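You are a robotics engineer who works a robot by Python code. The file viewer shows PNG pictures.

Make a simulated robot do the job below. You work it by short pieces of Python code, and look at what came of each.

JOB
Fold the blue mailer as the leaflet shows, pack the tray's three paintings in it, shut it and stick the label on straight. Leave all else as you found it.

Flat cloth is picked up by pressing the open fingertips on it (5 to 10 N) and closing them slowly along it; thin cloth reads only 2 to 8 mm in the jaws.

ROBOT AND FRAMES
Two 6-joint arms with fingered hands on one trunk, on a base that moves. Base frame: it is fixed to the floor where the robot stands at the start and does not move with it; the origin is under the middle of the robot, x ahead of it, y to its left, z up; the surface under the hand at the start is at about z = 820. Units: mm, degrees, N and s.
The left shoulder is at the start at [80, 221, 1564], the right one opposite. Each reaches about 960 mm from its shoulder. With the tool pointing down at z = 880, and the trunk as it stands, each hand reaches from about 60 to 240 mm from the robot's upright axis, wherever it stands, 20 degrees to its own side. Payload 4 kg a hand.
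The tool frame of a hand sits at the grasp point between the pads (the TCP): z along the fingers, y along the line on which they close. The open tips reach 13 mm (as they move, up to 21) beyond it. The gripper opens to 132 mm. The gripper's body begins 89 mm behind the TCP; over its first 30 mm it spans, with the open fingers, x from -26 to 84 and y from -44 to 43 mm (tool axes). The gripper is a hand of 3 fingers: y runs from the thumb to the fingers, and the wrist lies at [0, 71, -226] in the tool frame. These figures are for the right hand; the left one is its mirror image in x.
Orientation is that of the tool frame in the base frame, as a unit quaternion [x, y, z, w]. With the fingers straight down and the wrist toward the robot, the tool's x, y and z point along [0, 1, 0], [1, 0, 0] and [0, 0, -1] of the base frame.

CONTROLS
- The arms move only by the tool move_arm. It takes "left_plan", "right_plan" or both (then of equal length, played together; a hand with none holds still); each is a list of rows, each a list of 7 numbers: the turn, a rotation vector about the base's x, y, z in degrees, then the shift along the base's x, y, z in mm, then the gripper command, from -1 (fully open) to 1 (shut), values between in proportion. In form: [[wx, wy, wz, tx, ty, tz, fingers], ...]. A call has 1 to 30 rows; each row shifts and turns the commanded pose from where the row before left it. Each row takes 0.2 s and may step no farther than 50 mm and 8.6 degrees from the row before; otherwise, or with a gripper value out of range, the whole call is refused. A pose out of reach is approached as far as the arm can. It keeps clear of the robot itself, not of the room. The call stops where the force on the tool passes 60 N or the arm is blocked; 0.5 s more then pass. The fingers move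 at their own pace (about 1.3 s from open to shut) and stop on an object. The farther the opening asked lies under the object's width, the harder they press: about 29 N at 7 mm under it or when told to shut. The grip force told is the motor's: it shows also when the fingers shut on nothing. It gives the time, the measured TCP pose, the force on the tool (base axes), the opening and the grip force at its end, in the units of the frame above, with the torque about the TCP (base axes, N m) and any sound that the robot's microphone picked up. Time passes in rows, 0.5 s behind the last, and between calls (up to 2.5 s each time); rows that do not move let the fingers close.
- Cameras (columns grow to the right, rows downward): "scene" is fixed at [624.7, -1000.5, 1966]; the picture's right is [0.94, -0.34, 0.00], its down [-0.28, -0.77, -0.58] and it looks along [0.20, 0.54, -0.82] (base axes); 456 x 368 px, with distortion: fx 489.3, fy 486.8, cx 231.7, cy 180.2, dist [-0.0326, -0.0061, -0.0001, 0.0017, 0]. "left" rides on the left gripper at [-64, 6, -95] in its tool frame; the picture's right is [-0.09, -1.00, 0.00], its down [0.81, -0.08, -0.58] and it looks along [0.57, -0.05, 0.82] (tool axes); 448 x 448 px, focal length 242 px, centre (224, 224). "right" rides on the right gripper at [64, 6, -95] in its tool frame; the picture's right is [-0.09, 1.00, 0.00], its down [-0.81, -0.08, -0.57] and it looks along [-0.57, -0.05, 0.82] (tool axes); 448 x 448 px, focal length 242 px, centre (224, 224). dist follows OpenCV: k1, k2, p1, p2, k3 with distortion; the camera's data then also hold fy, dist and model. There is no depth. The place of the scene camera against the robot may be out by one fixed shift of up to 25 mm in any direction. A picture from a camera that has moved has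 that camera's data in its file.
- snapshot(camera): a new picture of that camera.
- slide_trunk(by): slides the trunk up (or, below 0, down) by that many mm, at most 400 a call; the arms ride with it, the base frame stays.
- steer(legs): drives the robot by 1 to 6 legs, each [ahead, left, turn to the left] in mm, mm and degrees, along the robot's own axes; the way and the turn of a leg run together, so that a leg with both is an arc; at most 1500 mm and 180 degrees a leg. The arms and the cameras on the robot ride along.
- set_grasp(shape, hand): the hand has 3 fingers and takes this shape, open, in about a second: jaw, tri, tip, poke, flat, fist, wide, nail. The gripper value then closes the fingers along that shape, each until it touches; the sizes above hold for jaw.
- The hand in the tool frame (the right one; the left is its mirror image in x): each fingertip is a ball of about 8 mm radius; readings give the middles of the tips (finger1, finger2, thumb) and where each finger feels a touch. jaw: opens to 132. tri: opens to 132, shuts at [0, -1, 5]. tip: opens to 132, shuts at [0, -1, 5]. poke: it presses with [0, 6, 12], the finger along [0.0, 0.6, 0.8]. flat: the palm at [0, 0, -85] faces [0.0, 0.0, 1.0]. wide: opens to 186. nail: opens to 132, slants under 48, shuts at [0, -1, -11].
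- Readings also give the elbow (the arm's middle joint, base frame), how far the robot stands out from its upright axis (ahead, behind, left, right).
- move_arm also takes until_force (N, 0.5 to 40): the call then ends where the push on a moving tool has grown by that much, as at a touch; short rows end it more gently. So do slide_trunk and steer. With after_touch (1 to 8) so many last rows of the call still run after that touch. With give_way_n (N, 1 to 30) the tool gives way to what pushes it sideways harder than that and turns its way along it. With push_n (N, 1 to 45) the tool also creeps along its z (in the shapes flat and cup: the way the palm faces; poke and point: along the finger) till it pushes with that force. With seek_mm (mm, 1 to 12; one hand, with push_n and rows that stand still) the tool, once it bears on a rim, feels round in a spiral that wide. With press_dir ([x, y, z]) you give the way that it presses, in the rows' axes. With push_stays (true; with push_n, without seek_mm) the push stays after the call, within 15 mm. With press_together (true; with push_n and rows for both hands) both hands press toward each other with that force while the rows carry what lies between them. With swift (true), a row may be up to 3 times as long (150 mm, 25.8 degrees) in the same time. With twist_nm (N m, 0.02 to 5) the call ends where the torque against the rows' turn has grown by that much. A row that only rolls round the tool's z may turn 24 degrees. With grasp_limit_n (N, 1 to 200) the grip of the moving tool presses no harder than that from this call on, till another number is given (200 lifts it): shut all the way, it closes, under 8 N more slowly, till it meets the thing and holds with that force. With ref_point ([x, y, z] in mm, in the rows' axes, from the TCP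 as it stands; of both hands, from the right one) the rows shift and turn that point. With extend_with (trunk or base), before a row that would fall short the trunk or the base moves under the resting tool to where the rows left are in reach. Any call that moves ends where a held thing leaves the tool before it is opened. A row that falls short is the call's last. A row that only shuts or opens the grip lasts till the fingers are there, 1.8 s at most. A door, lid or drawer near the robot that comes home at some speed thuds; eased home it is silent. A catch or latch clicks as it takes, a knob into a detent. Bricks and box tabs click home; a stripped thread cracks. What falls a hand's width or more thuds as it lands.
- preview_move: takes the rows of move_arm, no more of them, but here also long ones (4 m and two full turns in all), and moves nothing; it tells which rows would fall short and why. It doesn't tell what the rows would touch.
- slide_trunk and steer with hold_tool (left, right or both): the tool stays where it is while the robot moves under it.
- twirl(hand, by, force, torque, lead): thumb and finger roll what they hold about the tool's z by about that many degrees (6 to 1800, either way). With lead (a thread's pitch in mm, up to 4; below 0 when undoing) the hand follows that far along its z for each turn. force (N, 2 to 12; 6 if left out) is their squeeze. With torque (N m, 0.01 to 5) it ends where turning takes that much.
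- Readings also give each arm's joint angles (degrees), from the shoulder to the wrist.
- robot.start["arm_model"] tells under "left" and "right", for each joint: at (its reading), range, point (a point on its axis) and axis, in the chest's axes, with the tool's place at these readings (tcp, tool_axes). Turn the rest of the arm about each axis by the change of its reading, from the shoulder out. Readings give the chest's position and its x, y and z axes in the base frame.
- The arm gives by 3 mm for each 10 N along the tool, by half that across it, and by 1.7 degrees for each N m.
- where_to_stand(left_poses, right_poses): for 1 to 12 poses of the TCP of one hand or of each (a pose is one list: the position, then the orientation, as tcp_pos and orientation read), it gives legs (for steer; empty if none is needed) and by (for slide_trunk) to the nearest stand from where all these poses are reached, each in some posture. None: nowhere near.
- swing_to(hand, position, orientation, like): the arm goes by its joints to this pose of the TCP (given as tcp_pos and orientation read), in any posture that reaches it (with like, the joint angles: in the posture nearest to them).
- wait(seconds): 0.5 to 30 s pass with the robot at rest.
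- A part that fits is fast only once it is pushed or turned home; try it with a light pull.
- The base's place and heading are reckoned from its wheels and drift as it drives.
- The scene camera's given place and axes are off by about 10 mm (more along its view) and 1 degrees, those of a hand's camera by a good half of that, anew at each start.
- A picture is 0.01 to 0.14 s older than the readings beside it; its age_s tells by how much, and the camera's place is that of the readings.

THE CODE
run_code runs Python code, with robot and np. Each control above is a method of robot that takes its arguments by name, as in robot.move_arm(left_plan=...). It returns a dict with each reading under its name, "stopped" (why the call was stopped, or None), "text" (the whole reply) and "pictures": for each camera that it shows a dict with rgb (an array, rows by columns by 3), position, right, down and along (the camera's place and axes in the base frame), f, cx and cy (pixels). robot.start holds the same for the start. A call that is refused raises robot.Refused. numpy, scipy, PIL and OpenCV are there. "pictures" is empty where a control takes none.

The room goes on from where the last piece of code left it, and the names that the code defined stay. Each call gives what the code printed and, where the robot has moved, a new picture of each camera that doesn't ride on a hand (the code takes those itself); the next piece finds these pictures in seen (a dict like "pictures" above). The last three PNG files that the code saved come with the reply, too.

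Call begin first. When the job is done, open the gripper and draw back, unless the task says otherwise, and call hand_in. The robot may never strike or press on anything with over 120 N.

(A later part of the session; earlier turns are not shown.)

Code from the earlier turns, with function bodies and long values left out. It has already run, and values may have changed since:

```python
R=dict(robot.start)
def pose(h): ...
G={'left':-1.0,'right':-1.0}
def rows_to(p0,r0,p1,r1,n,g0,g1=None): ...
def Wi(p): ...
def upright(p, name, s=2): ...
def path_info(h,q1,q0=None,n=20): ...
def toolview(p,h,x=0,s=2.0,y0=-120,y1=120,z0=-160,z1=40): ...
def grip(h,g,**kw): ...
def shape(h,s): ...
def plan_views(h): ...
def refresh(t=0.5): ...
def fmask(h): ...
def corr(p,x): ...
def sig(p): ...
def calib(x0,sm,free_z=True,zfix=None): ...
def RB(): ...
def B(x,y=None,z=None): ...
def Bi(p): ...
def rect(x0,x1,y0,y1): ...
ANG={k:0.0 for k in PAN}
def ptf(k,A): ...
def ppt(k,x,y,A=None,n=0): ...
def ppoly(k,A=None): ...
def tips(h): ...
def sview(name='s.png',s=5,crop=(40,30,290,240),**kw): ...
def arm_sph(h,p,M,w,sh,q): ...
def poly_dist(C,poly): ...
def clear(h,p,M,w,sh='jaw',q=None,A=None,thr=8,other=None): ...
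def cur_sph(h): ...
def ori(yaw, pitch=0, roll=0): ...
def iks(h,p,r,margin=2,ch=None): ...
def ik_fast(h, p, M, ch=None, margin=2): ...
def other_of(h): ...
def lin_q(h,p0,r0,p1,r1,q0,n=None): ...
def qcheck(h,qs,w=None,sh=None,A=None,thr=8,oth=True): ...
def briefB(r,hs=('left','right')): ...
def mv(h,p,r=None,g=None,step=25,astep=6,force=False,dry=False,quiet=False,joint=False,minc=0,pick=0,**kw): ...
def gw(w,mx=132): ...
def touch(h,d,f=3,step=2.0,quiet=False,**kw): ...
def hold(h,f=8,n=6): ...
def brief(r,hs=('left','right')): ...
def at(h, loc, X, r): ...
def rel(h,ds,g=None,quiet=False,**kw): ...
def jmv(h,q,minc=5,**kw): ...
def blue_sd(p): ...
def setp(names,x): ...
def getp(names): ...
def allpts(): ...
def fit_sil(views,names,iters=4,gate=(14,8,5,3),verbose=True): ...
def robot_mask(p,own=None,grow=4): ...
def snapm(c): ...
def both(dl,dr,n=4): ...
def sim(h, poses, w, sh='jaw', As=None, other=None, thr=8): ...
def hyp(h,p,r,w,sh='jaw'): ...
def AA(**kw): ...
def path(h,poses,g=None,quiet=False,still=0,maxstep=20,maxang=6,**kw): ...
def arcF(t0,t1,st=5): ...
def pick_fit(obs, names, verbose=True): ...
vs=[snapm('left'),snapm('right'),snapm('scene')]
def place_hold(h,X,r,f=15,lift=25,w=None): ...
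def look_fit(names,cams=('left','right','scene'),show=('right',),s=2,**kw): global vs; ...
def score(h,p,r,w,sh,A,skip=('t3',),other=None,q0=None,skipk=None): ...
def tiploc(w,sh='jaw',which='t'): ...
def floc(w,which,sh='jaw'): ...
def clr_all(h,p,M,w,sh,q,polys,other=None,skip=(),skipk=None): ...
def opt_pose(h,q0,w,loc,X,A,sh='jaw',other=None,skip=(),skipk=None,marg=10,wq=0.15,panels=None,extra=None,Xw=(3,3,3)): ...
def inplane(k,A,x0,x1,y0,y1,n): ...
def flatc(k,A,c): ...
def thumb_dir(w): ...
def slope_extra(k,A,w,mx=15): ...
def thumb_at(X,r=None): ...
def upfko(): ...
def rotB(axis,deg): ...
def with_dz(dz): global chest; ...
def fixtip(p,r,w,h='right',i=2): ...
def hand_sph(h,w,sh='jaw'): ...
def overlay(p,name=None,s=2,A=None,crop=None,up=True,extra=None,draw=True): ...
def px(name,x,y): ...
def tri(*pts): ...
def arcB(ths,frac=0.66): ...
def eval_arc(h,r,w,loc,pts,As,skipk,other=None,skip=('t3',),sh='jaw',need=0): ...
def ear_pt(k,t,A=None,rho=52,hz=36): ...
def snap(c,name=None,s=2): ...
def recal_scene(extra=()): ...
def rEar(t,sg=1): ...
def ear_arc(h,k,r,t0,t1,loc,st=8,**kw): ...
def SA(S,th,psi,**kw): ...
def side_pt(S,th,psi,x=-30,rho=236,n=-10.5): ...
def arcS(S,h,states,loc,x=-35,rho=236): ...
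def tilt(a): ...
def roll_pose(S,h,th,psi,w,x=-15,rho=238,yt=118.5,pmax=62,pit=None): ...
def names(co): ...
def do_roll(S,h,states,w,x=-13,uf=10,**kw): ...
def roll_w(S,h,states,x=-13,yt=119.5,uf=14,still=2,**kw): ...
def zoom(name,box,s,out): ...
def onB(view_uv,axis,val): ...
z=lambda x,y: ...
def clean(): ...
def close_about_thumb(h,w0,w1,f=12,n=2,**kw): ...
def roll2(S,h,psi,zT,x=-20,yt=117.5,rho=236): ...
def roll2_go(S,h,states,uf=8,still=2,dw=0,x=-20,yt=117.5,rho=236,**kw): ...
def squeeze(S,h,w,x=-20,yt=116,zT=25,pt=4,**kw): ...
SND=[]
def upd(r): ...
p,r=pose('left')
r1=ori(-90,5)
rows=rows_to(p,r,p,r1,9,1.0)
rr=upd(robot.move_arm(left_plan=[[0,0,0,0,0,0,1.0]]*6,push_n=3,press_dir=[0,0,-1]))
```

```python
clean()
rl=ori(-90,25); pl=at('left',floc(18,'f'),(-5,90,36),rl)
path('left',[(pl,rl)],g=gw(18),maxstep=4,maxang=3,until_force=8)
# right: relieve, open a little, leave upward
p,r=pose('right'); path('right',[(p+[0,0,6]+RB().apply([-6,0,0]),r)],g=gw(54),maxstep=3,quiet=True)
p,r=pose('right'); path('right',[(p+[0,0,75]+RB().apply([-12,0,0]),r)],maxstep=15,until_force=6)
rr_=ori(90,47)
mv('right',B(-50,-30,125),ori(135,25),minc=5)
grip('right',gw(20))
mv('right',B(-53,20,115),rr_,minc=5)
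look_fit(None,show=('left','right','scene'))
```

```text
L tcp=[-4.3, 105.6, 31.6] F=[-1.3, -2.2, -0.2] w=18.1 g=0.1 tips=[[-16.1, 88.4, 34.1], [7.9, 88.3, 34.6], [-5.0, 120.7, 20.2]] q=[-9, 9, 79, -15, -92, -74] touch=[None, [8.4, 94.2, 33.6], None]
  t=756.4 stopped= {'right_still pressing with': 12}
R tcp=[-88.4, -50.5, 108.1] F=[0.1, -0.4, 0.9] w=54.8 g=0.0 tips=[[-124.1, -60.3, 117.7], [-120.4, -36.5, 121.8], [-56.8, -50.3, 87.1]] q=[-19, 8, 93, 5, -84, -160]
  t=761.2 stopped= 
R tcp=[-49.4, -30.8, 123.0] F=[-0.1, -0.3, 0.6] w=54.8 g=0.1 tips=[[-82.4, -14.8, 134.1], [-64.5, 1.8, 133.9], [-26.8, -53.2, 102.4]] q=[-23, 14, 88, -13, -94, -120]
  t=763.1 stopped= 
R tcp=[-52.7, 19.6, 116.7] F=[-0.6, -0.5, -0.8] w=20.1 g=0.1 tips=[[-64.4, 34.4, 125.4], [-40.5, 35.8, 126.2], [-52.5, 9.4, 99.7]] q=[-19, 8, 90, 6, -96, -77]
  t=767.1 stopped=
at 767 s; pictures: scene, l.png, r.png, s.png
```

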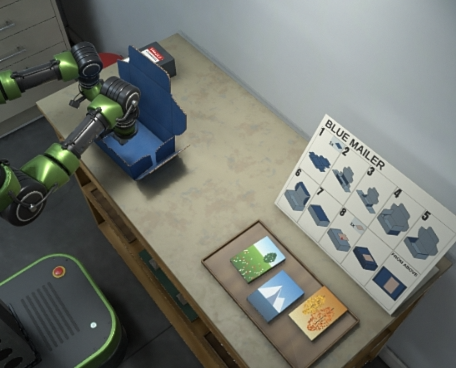

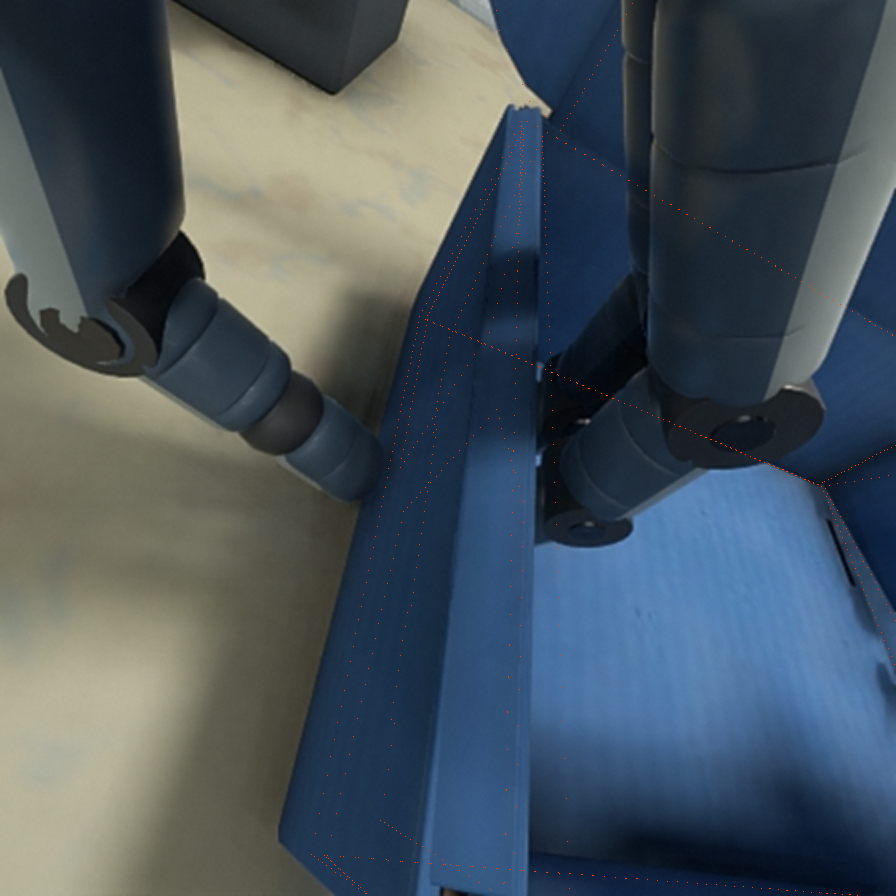

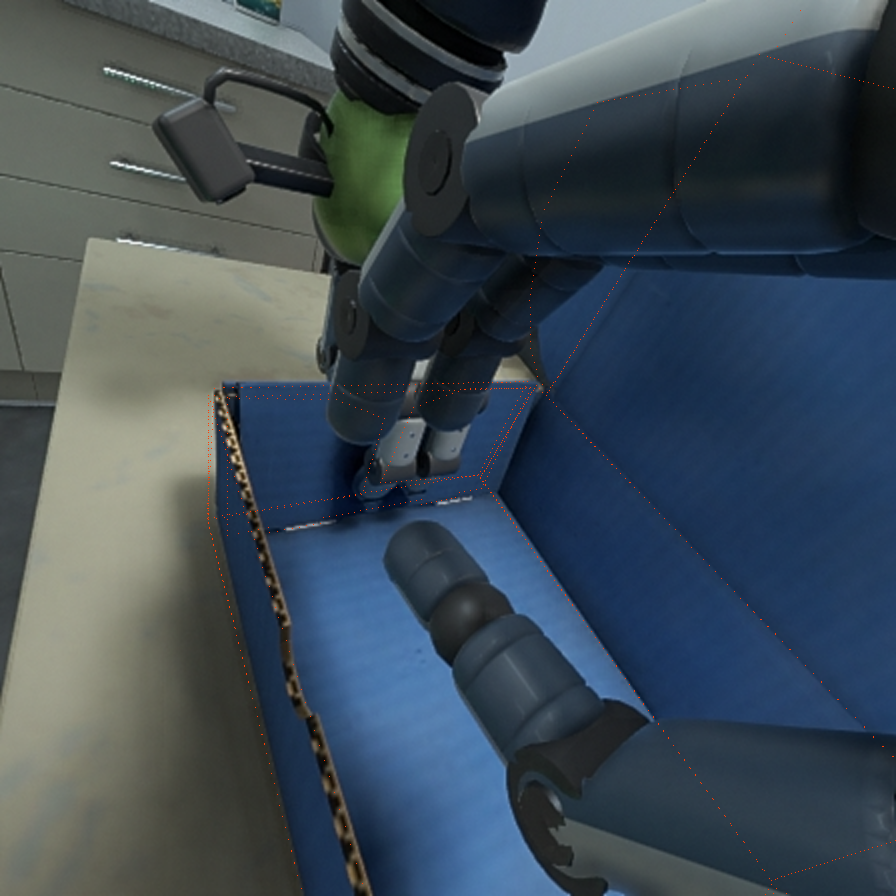

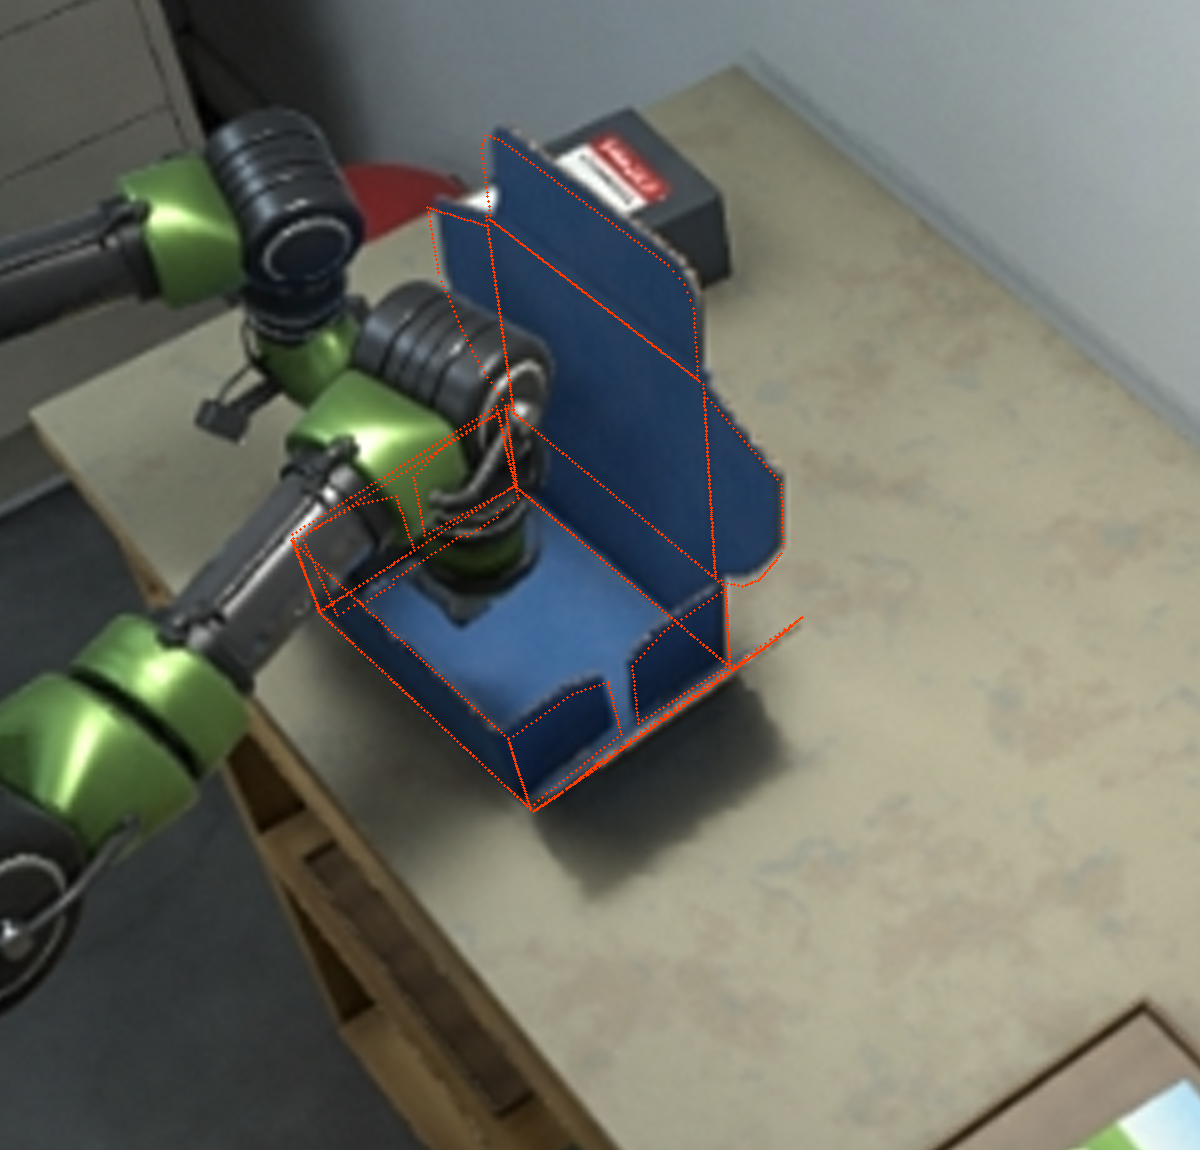

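```python
clean(); rel('left',[[0,0,0]]*6,g=gw(13),grasp_limit_n=6)
look_fit(None,show=('left','right'))
```

```text
L tcp=[-4.6, 106.9, 32.1] F=[0.1, 0.1, 0.1] w=13.5 g=1.5 tips=[[-16.3, 92.2, 33.3], [7.1, 91.9, 33.9], [-3.8, 119.6, 21.7]] q=[-9, 9, 79, -15, -92, -74] touch=[[-15.9, 99.3, 33.6], [7.8, 99.8, 31.8], [-4.6, 110.9, 22.3]]
  t=769.3 stopped=
at 769 s; pictures: scene, l.png, r.png
```

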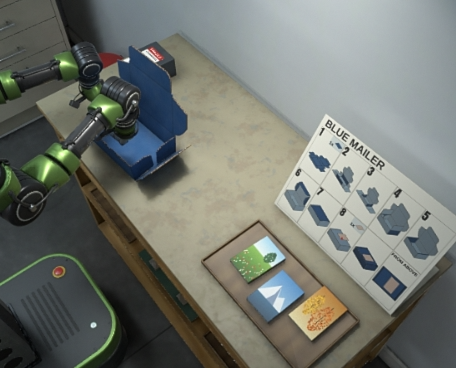

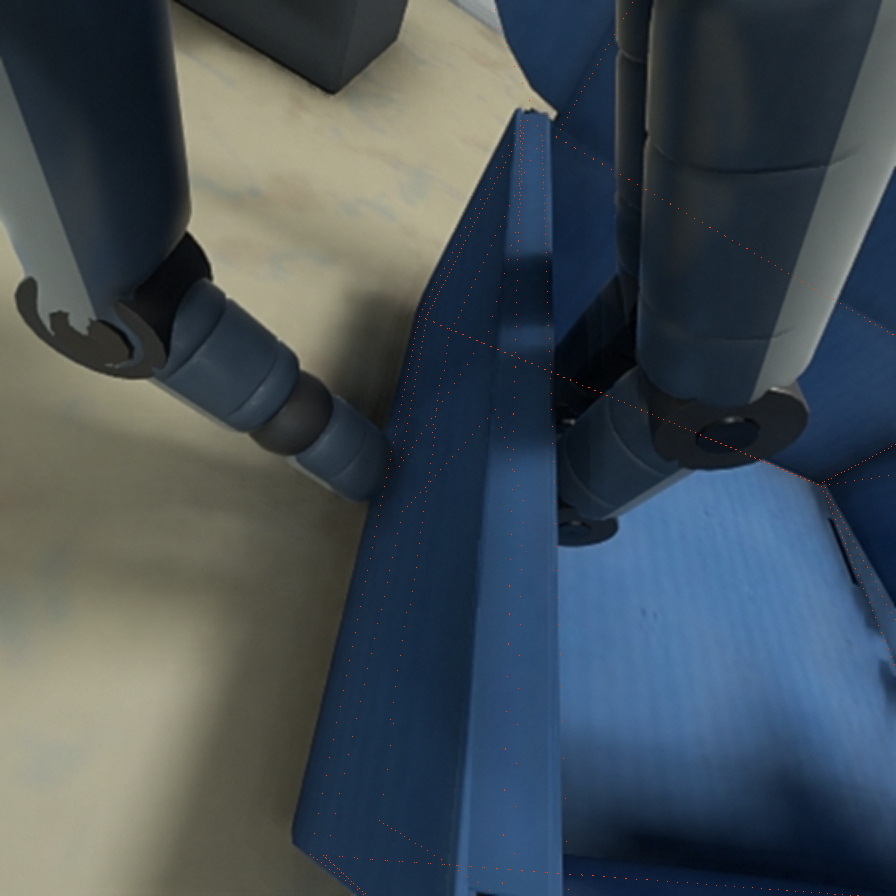

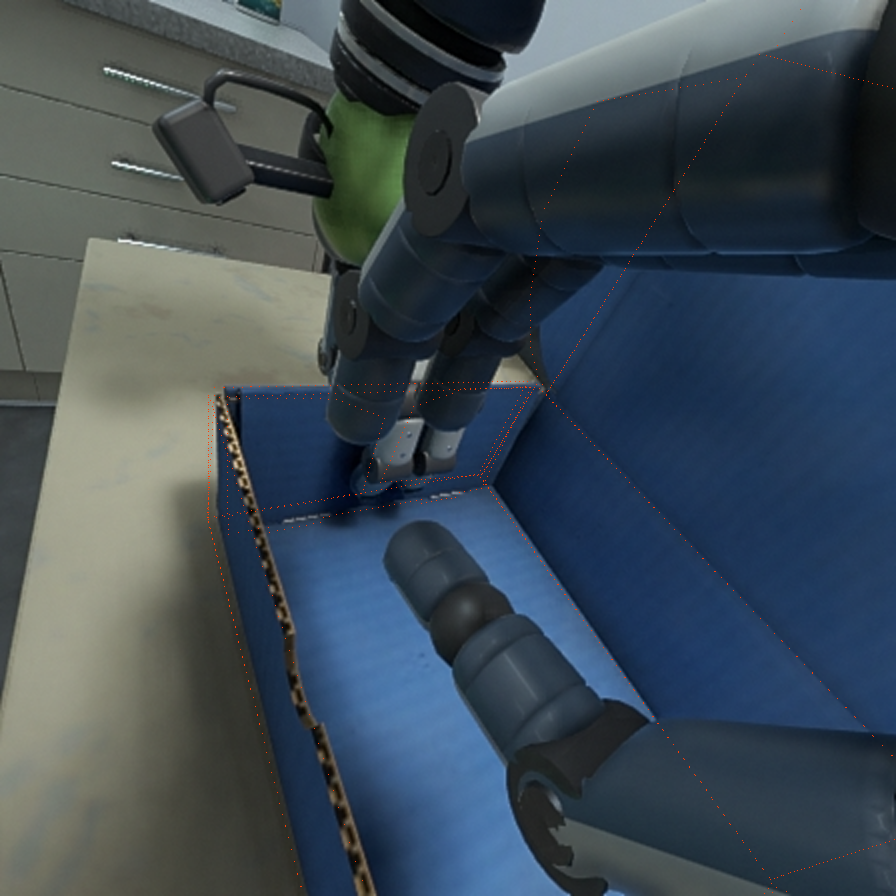

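```python
for q_ in [(455,890),(561,890),(480,560),(557,560),(517,112),(549,115)]: print(q_,onB(px('l.png',*q_),2,74).round(1))
rr_=ori(89,47); lf=floc(20,'f')
mv('right',at('right',lf,(-54,60,100),rr_),rr_,minc=3,quiet=True)
path('right',[(at('right',lf,(-54,105.5,92),rr_),rr_)],maxstep=8,until_force=4)
look_fit(None,show=('left','right'))
```

```text
(455, 890) [-71.4 112.8  74. ]
(561, 890) [-71.  103.2  74. ]
(480, 560) [-44.4 112.5  74. ]
(557, 560) [-41.8 102.4  74. ]
(517, 112) [ 79.3 109.9  74. ]
(549, 115) [89.8 99.8 74. ]
R tcp=[-52.6, 91.4, 83.5] F=[0.8, 0.1, 0.4] w=20.1 g=0.0 tips=[[-64.0, 106.3, 92.2], [-40.0, 107.3, 93.1], [-52.6, 81.2, 66.4]] q=[-28, 11, 80, 6, -88, -68]
  t=772.8 stopped=
at 773 s; pictures: scene, l.png, r.png
```

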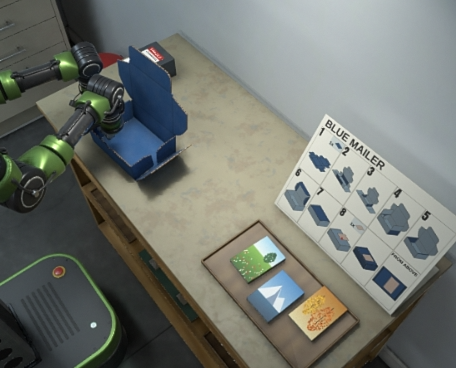

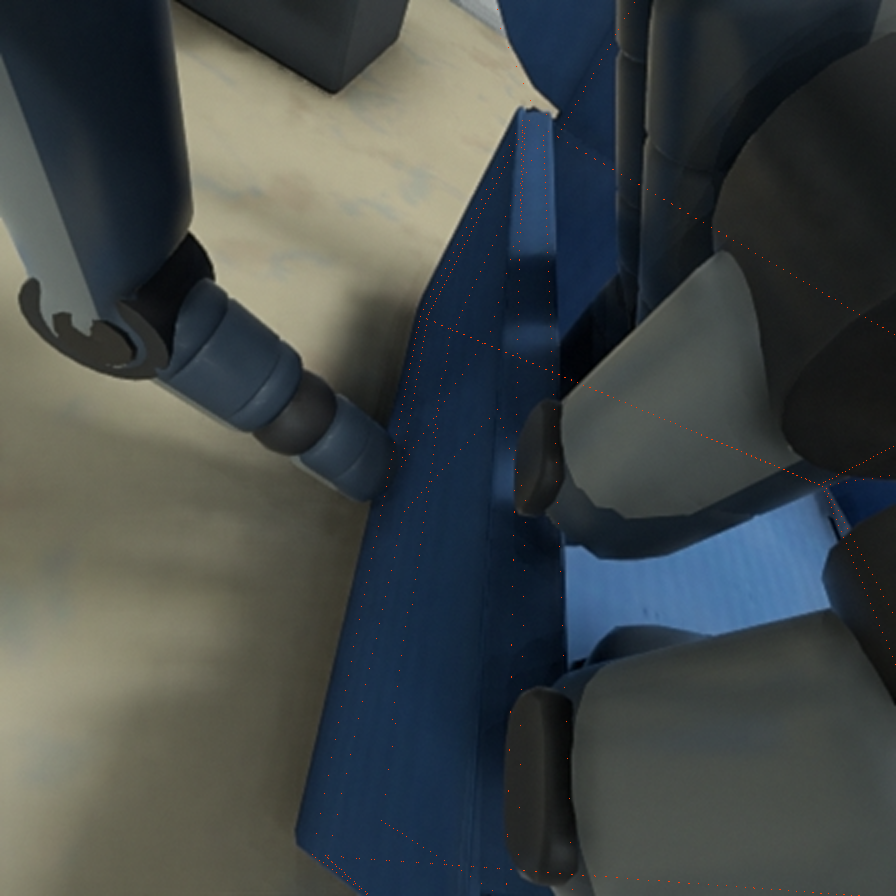

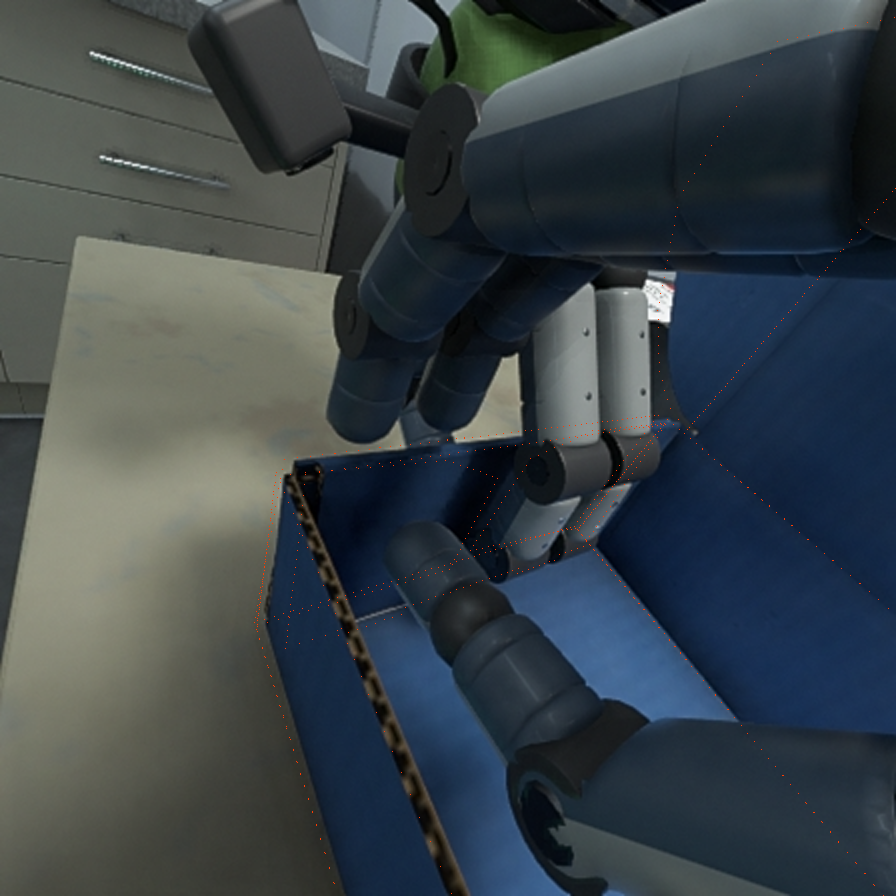

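```python
clean()
rel('right',[[0,-0.75,0]]*2,quiet=True)
touch('right',[0,0,-15],3,1.0)
brief(R,['left'])
look_fit(None,show=('left','right'))
```

```text
R tcp=[-52.4, 89.8, 74.9] F=[-0.2, -0.1, 0.9] w=19.9 g=0.0 tips=[[-63.9, 106.6, 85.5], [-39.8, 107.0, 84.4], [-52.4, 79.7, 57.8]] q=[-27, 11, 78, 6, -87, -68] touch=[[-64.1, 103.9, 79.0], [-40.5, 104.9, 78.4], None]
  t=776.9 stopped=stopped in row 12 (right hand): the force on the tool changed by as much as was asked; the 
L tcp=[-4.6, 107.4, 31.9] F=[0.1, 0.1, 0.1] w=12.0 g=2.3 tips=[[-16.6, 93.9, 32.5], [8.2, 93.5, 31.7], [-4.0, 119.4, 22.1]] q=[-9, 9, 79, -15, -92, -74] touch=[[-15.3, 100.8, 32.8], [7.0, 101.0, 32.9], [-4.6, 110.7, 22.6]]
  t=776.9 stopped=stopped in row 12 (right hand): the force on the tool changed by as much as was asked; the
at 777 s; pictures: scene, l.png, r.png
```

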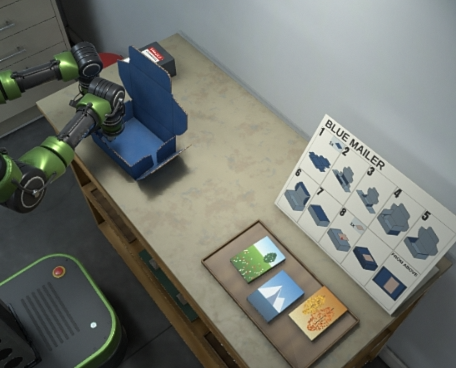

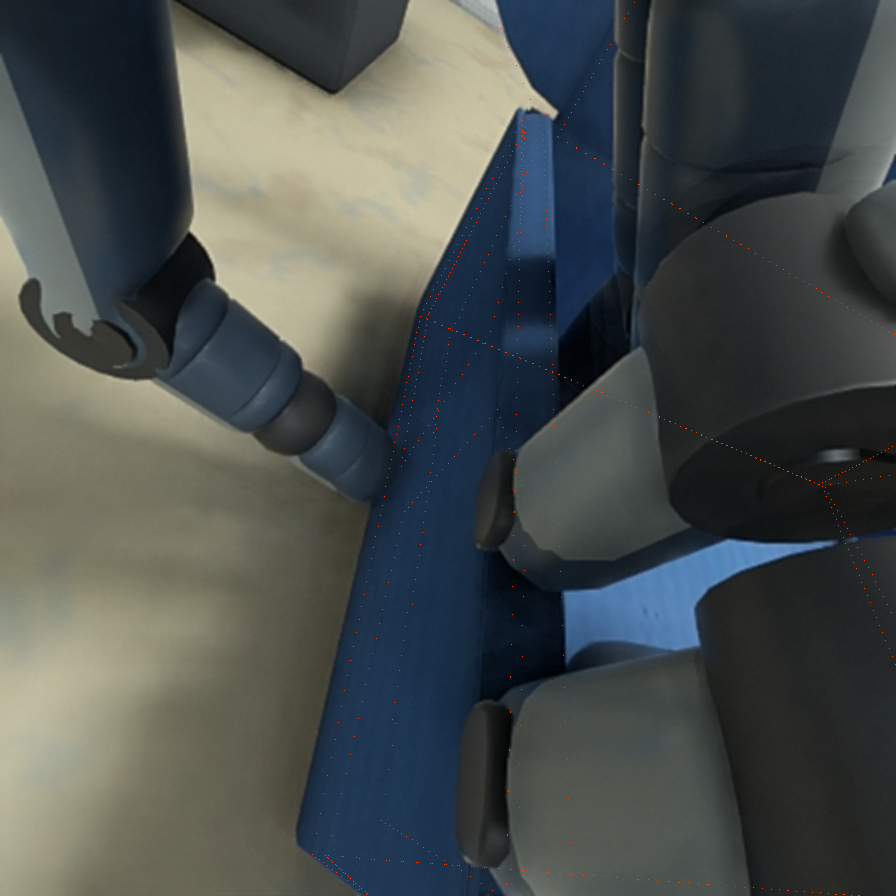

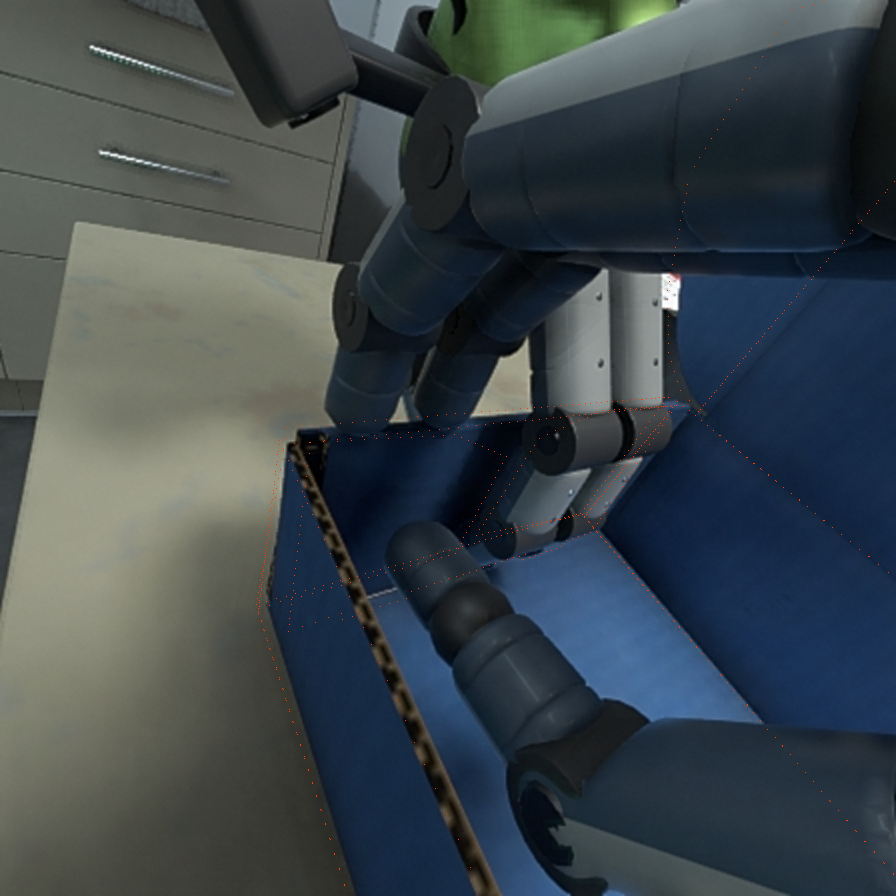

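```python
def press(h,f,n=6,d=(0,0,-1),stay=True,hs=None):
    clean(); kw=dict(push_stays=True) if stay else {}
    rr=upd(robot.move_arm(**{h+'_plan':[[0,0,0,0,0,0,G[h]]]*n},push_n=f,press_dir=list(map(float,d)),**kw)); brief(rr,hs or [h]); return rr
press('right',10); 
if not SND: press('right',20)
look_fit(None,show=('left',)); overlay(vs[1],'r.png',2,draw=False); zoom('r.png',(280,400,700,660),3,'z1.png')
```

```text
R tcp=[-52.4, 89.5, 71.6] F=[-0.7, 1.0, 7.1] w=20.4 g=0.0 tips=[[-64.0, 106.2, 82.2], [-40.7, 106.6, 82.3], [-52.3, 79.5, 54.5]] q=[-27, 11, 78, 7, -86, -69] touch=[[-64.2, 104.4, 77.2], [-41.5, 104.1, 76.8], None]
  t=778.8 stopped= {'right_still pressing with': 10}
R tcp=[-51.4, 90.7, 70.6] F=[-2.4, 0.2, 17.0] w=20.8 g=0.0 tips=[[-62.6, 108.4, 82.1], [-39.0, 108.6, 82.3], [-51.4, 80.8, 53.4]] q=[-27, 11, 77, 7, -85, -69] touch=[[-62.6, 106.9, 77.1], [-39.7, 106.5, 77.0], None]
  t=780.6 stopped= {'right_still pressing with': 20}
at 781 s; pictures: scene, l.png, r.png, z1.png
```

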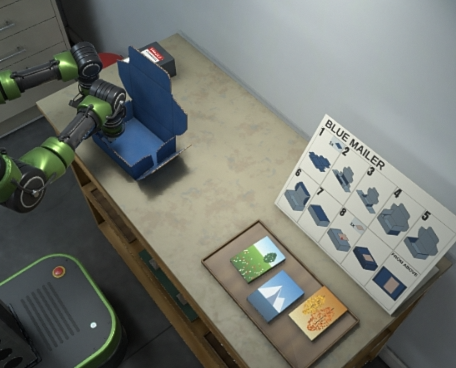

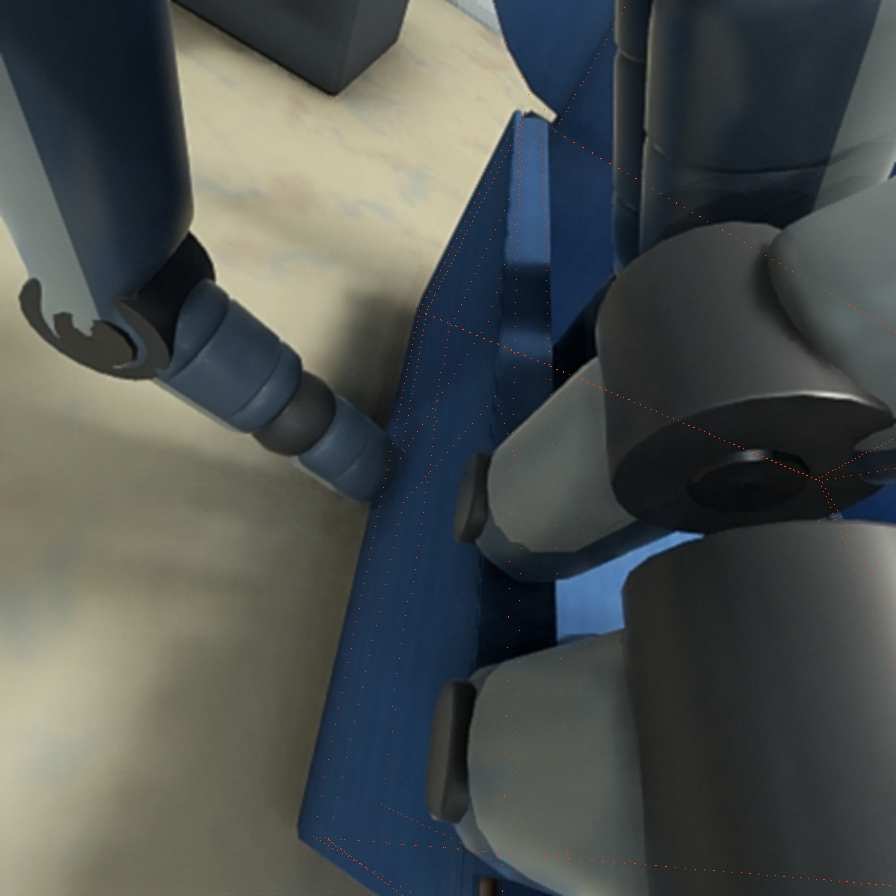

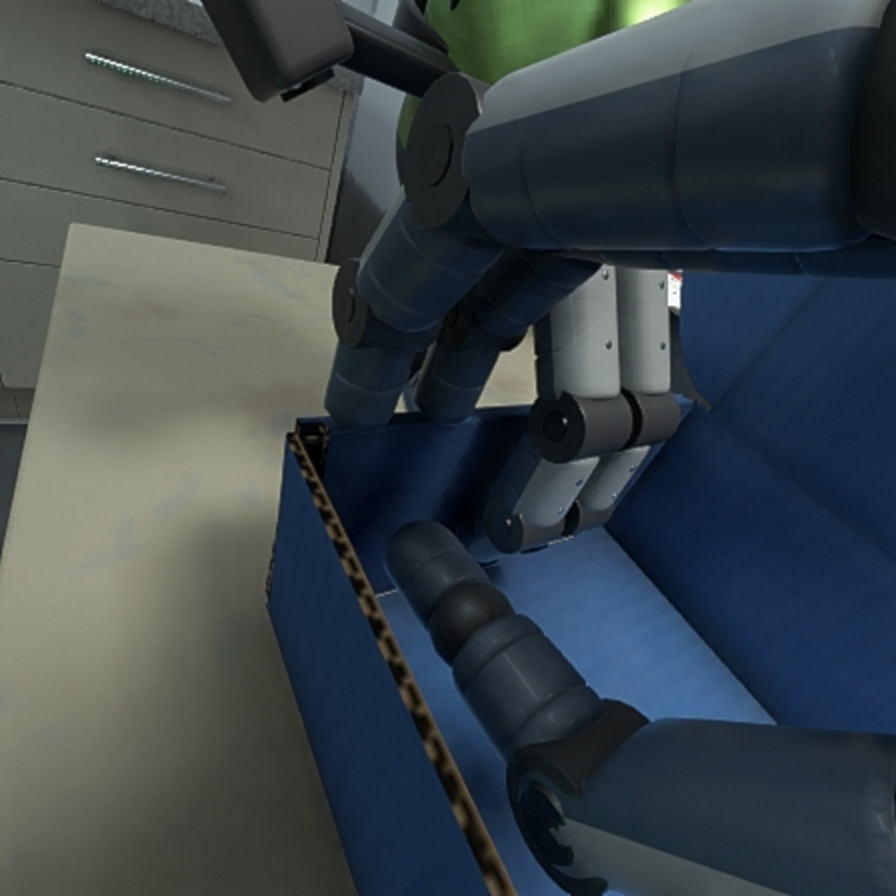

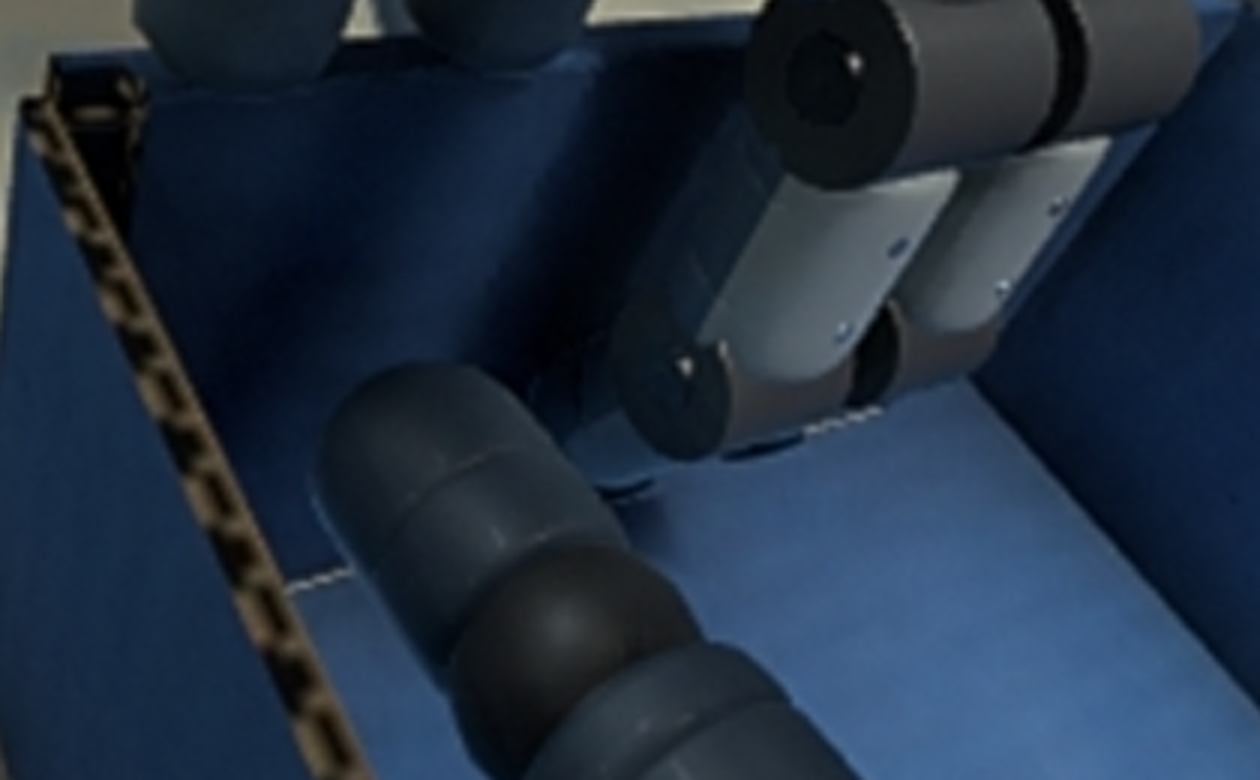

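```python
clean(); rr=rel('left',[[0,0,0]]*8,g=gw(7),grasp_limit_n=6); brief(rr,['right'])
look_fit(None,show=('left',)); overlay(vs[1],'r.png',2,draw=False); zoom('r.png',(280,400,700,660),3,'z1.png')
```

```text
L tcp=[-5.5, 106.6, 32.7] F=[0.0, 0.2, -0.1] w=11.6 g=5.9 tips=[[-17.1, 94.0, 32.7], [6.2, 93.9, 32.8], [-6.5, 118.3, 24.2]] q=[-9, 9, 79, -15, -92, -74] touch=[[-16.7, 100.2, 33.7], [6.1, 100.2, 33.7], [-5.0, 110.5, 23.7]]
  t=782.6 stopped= {'right_still pressing with': 20}
R tcp=[-52.7, 91.6, 70.4] F=[-3.5, 1.6, 20.8] w=19.6 g=0.0 tips=[[-65.0, 107.8, 80.7], [-40.8, 106.6, 81.0], [-52.6, 81.8, 53.2]] q=[-27, 11, 77, 7, -85, -68] touch=[[-64.5, 105.5, 75.3], [-40.4, 105.3, 76.4], None]
  t=782.6 stopped= {'right_still pressing with': 20}
at 783 s; pictures: scene, l.png, r.png, z1.png
```

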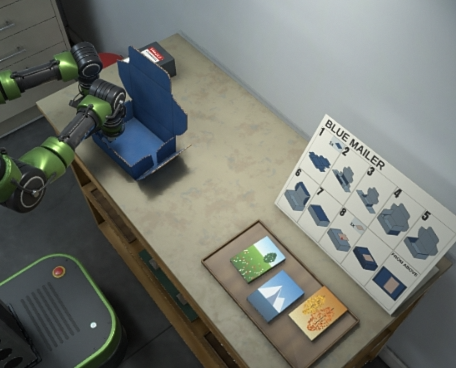

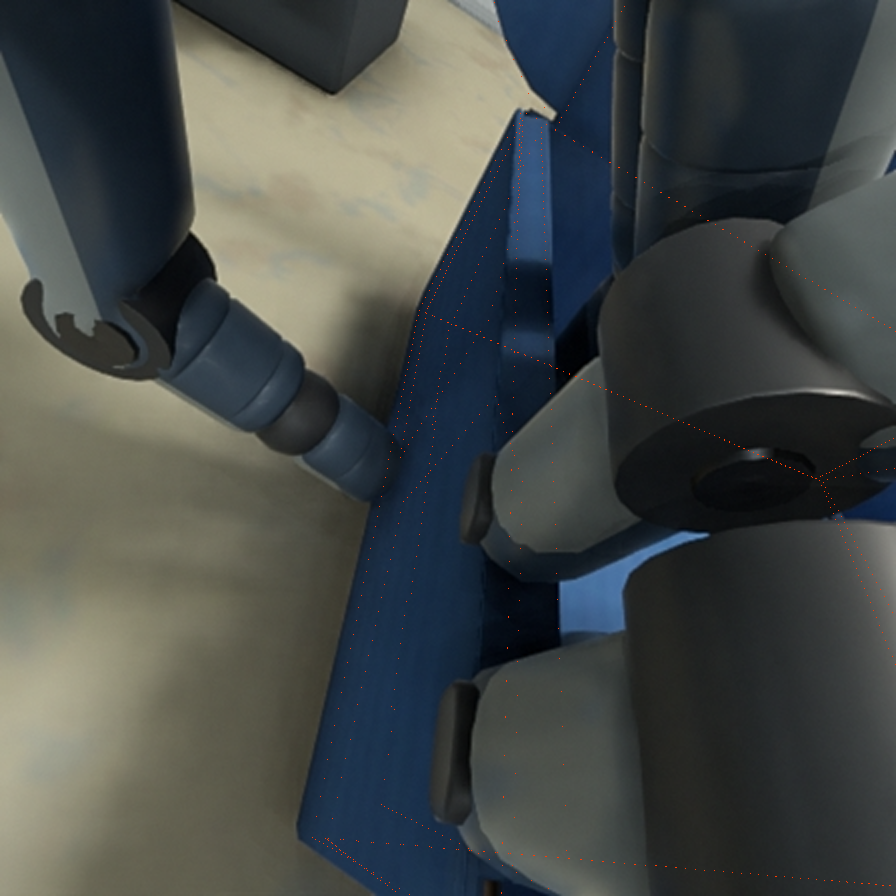

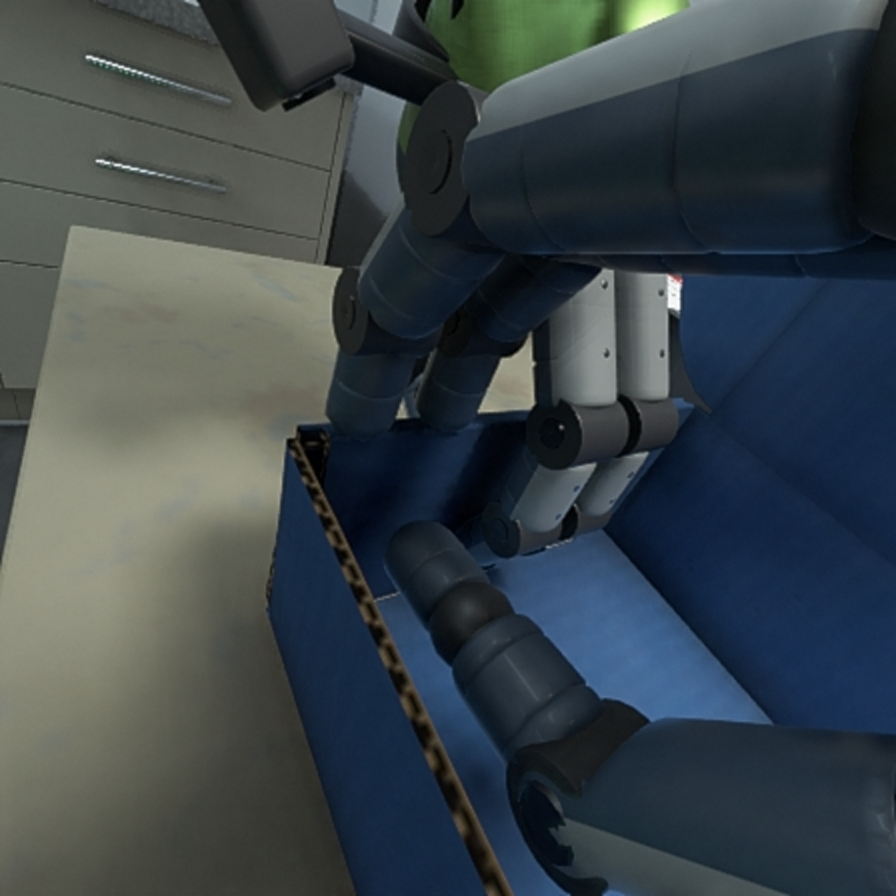

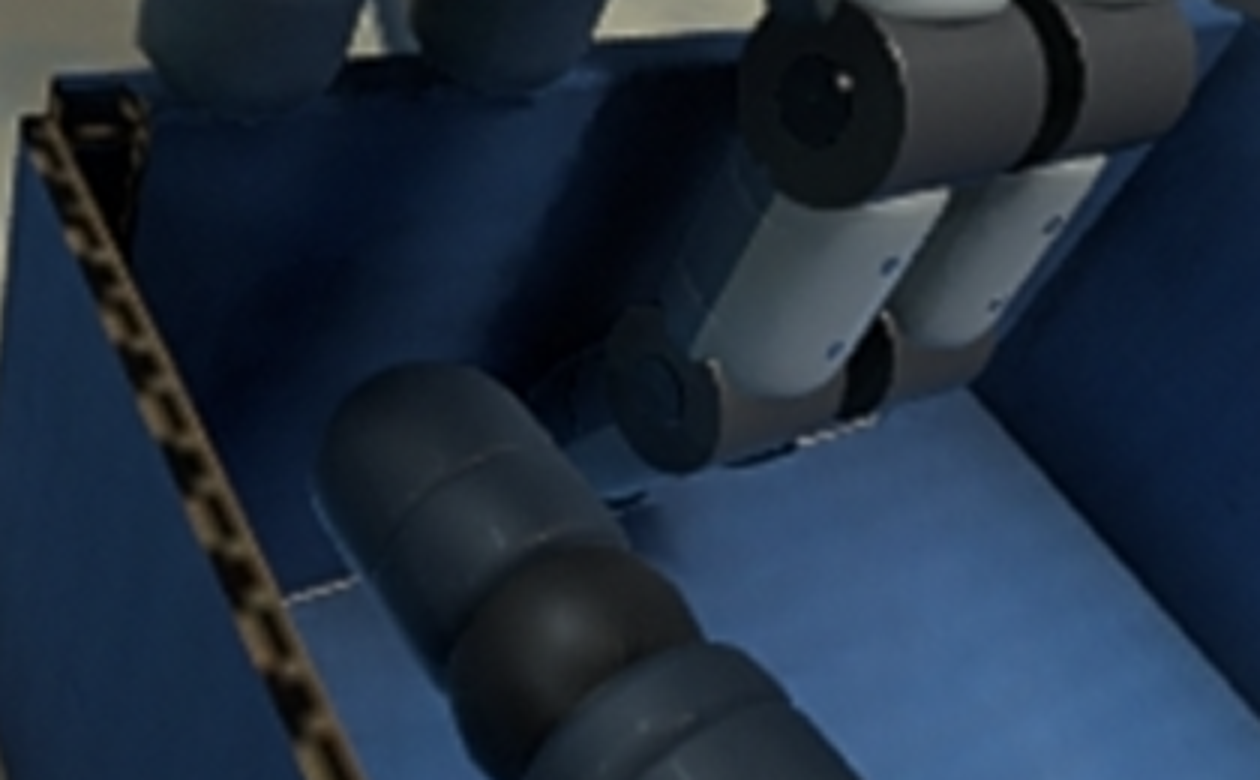

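```python
clean(); rr=rel('left',[[0,0,0]]*8,g=1.0,grasp_limit_n=12); brief(rr,['right'])
if not SND:
    clean(); rr=rel('left',[[0,0,0]]*8,g=1.0,grasp_limit_n=18); brief(rr,['right'])
look_fit(None,show=('left',)); overlay(vs[1],'r.png',2,draw=False); zoom('r.png',(280,400,700,660),3,'z1.png')
```

```text
L tcp=[-5.5, 106.6, 32.6] F=[-0.2, -0.7, -0.1] w=10.4 g=11.9 tips=[[-17.7, 93.8, 33.0], [7.2, 93.3, 34.3], [-5.9, 117.0, 24.3]] q=[-9, 9, 79, -15, -92, -74] touch=[[-16.2, 100.0, 33.1], [7.2, 99.8, 33.9], [-5.7, 110.8, 24.0]]
  t=784.4 stopped= {'right_still pressing with': 20}
R tcp=[-52.6, 91.4, 70.5] F=[-3.9, 2.7, 20.8] w=19.3 g=0.0 tips=[[-64.9, 107.5, 80.8], [-40.7, 106.3, 81.1], [-52.5, 81.5, 53.3]] q=[-27, 11, 77, 7, -85, -69] touch=[[-64.4, 105.3, 75.9], [-41.7, 105.4, 74.6], None]
  t=784.4 stopped= {'right_still pressing with': 20}
L tcp=[-5.5, 107.6, 30.9] F=[0.5, 0.1, 0.2] w=9.2 g=17.7 tips=[[-17.4, 97.0, 31.2], [6.8, 95.4, 31.5], [-5.2, 116.4, 23.3]] q=[-9, 9, 79, -15, -92, -74] touch=[[-16.4, 101.6, 31.2], [6.8, 101.4, 32.0], [-5.9, 110.8, 22.4]]
  t=786.4 stopped= {'right_still pressing with': 20}
R tcp=[-52.3, 91.1, 70.3] F=[-3.5, 2.4, 20.4] w=19.9 g=0.0 tips=[[-64.6, 107.3, 80.5], [-40.5, 106.2, 80.8], [-52.3, 81.2, 53.1]] q=[-27, 11, 77, 7, -85, -68] touch=[[-64.2, 105.6, 75.8], [-40.4, 104.1, 75.4], None]
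  t=786.4 stopped= {'right_still pressing with': 20}
at 786 s; pictures: scene, l.png, r.png, z1.png
```

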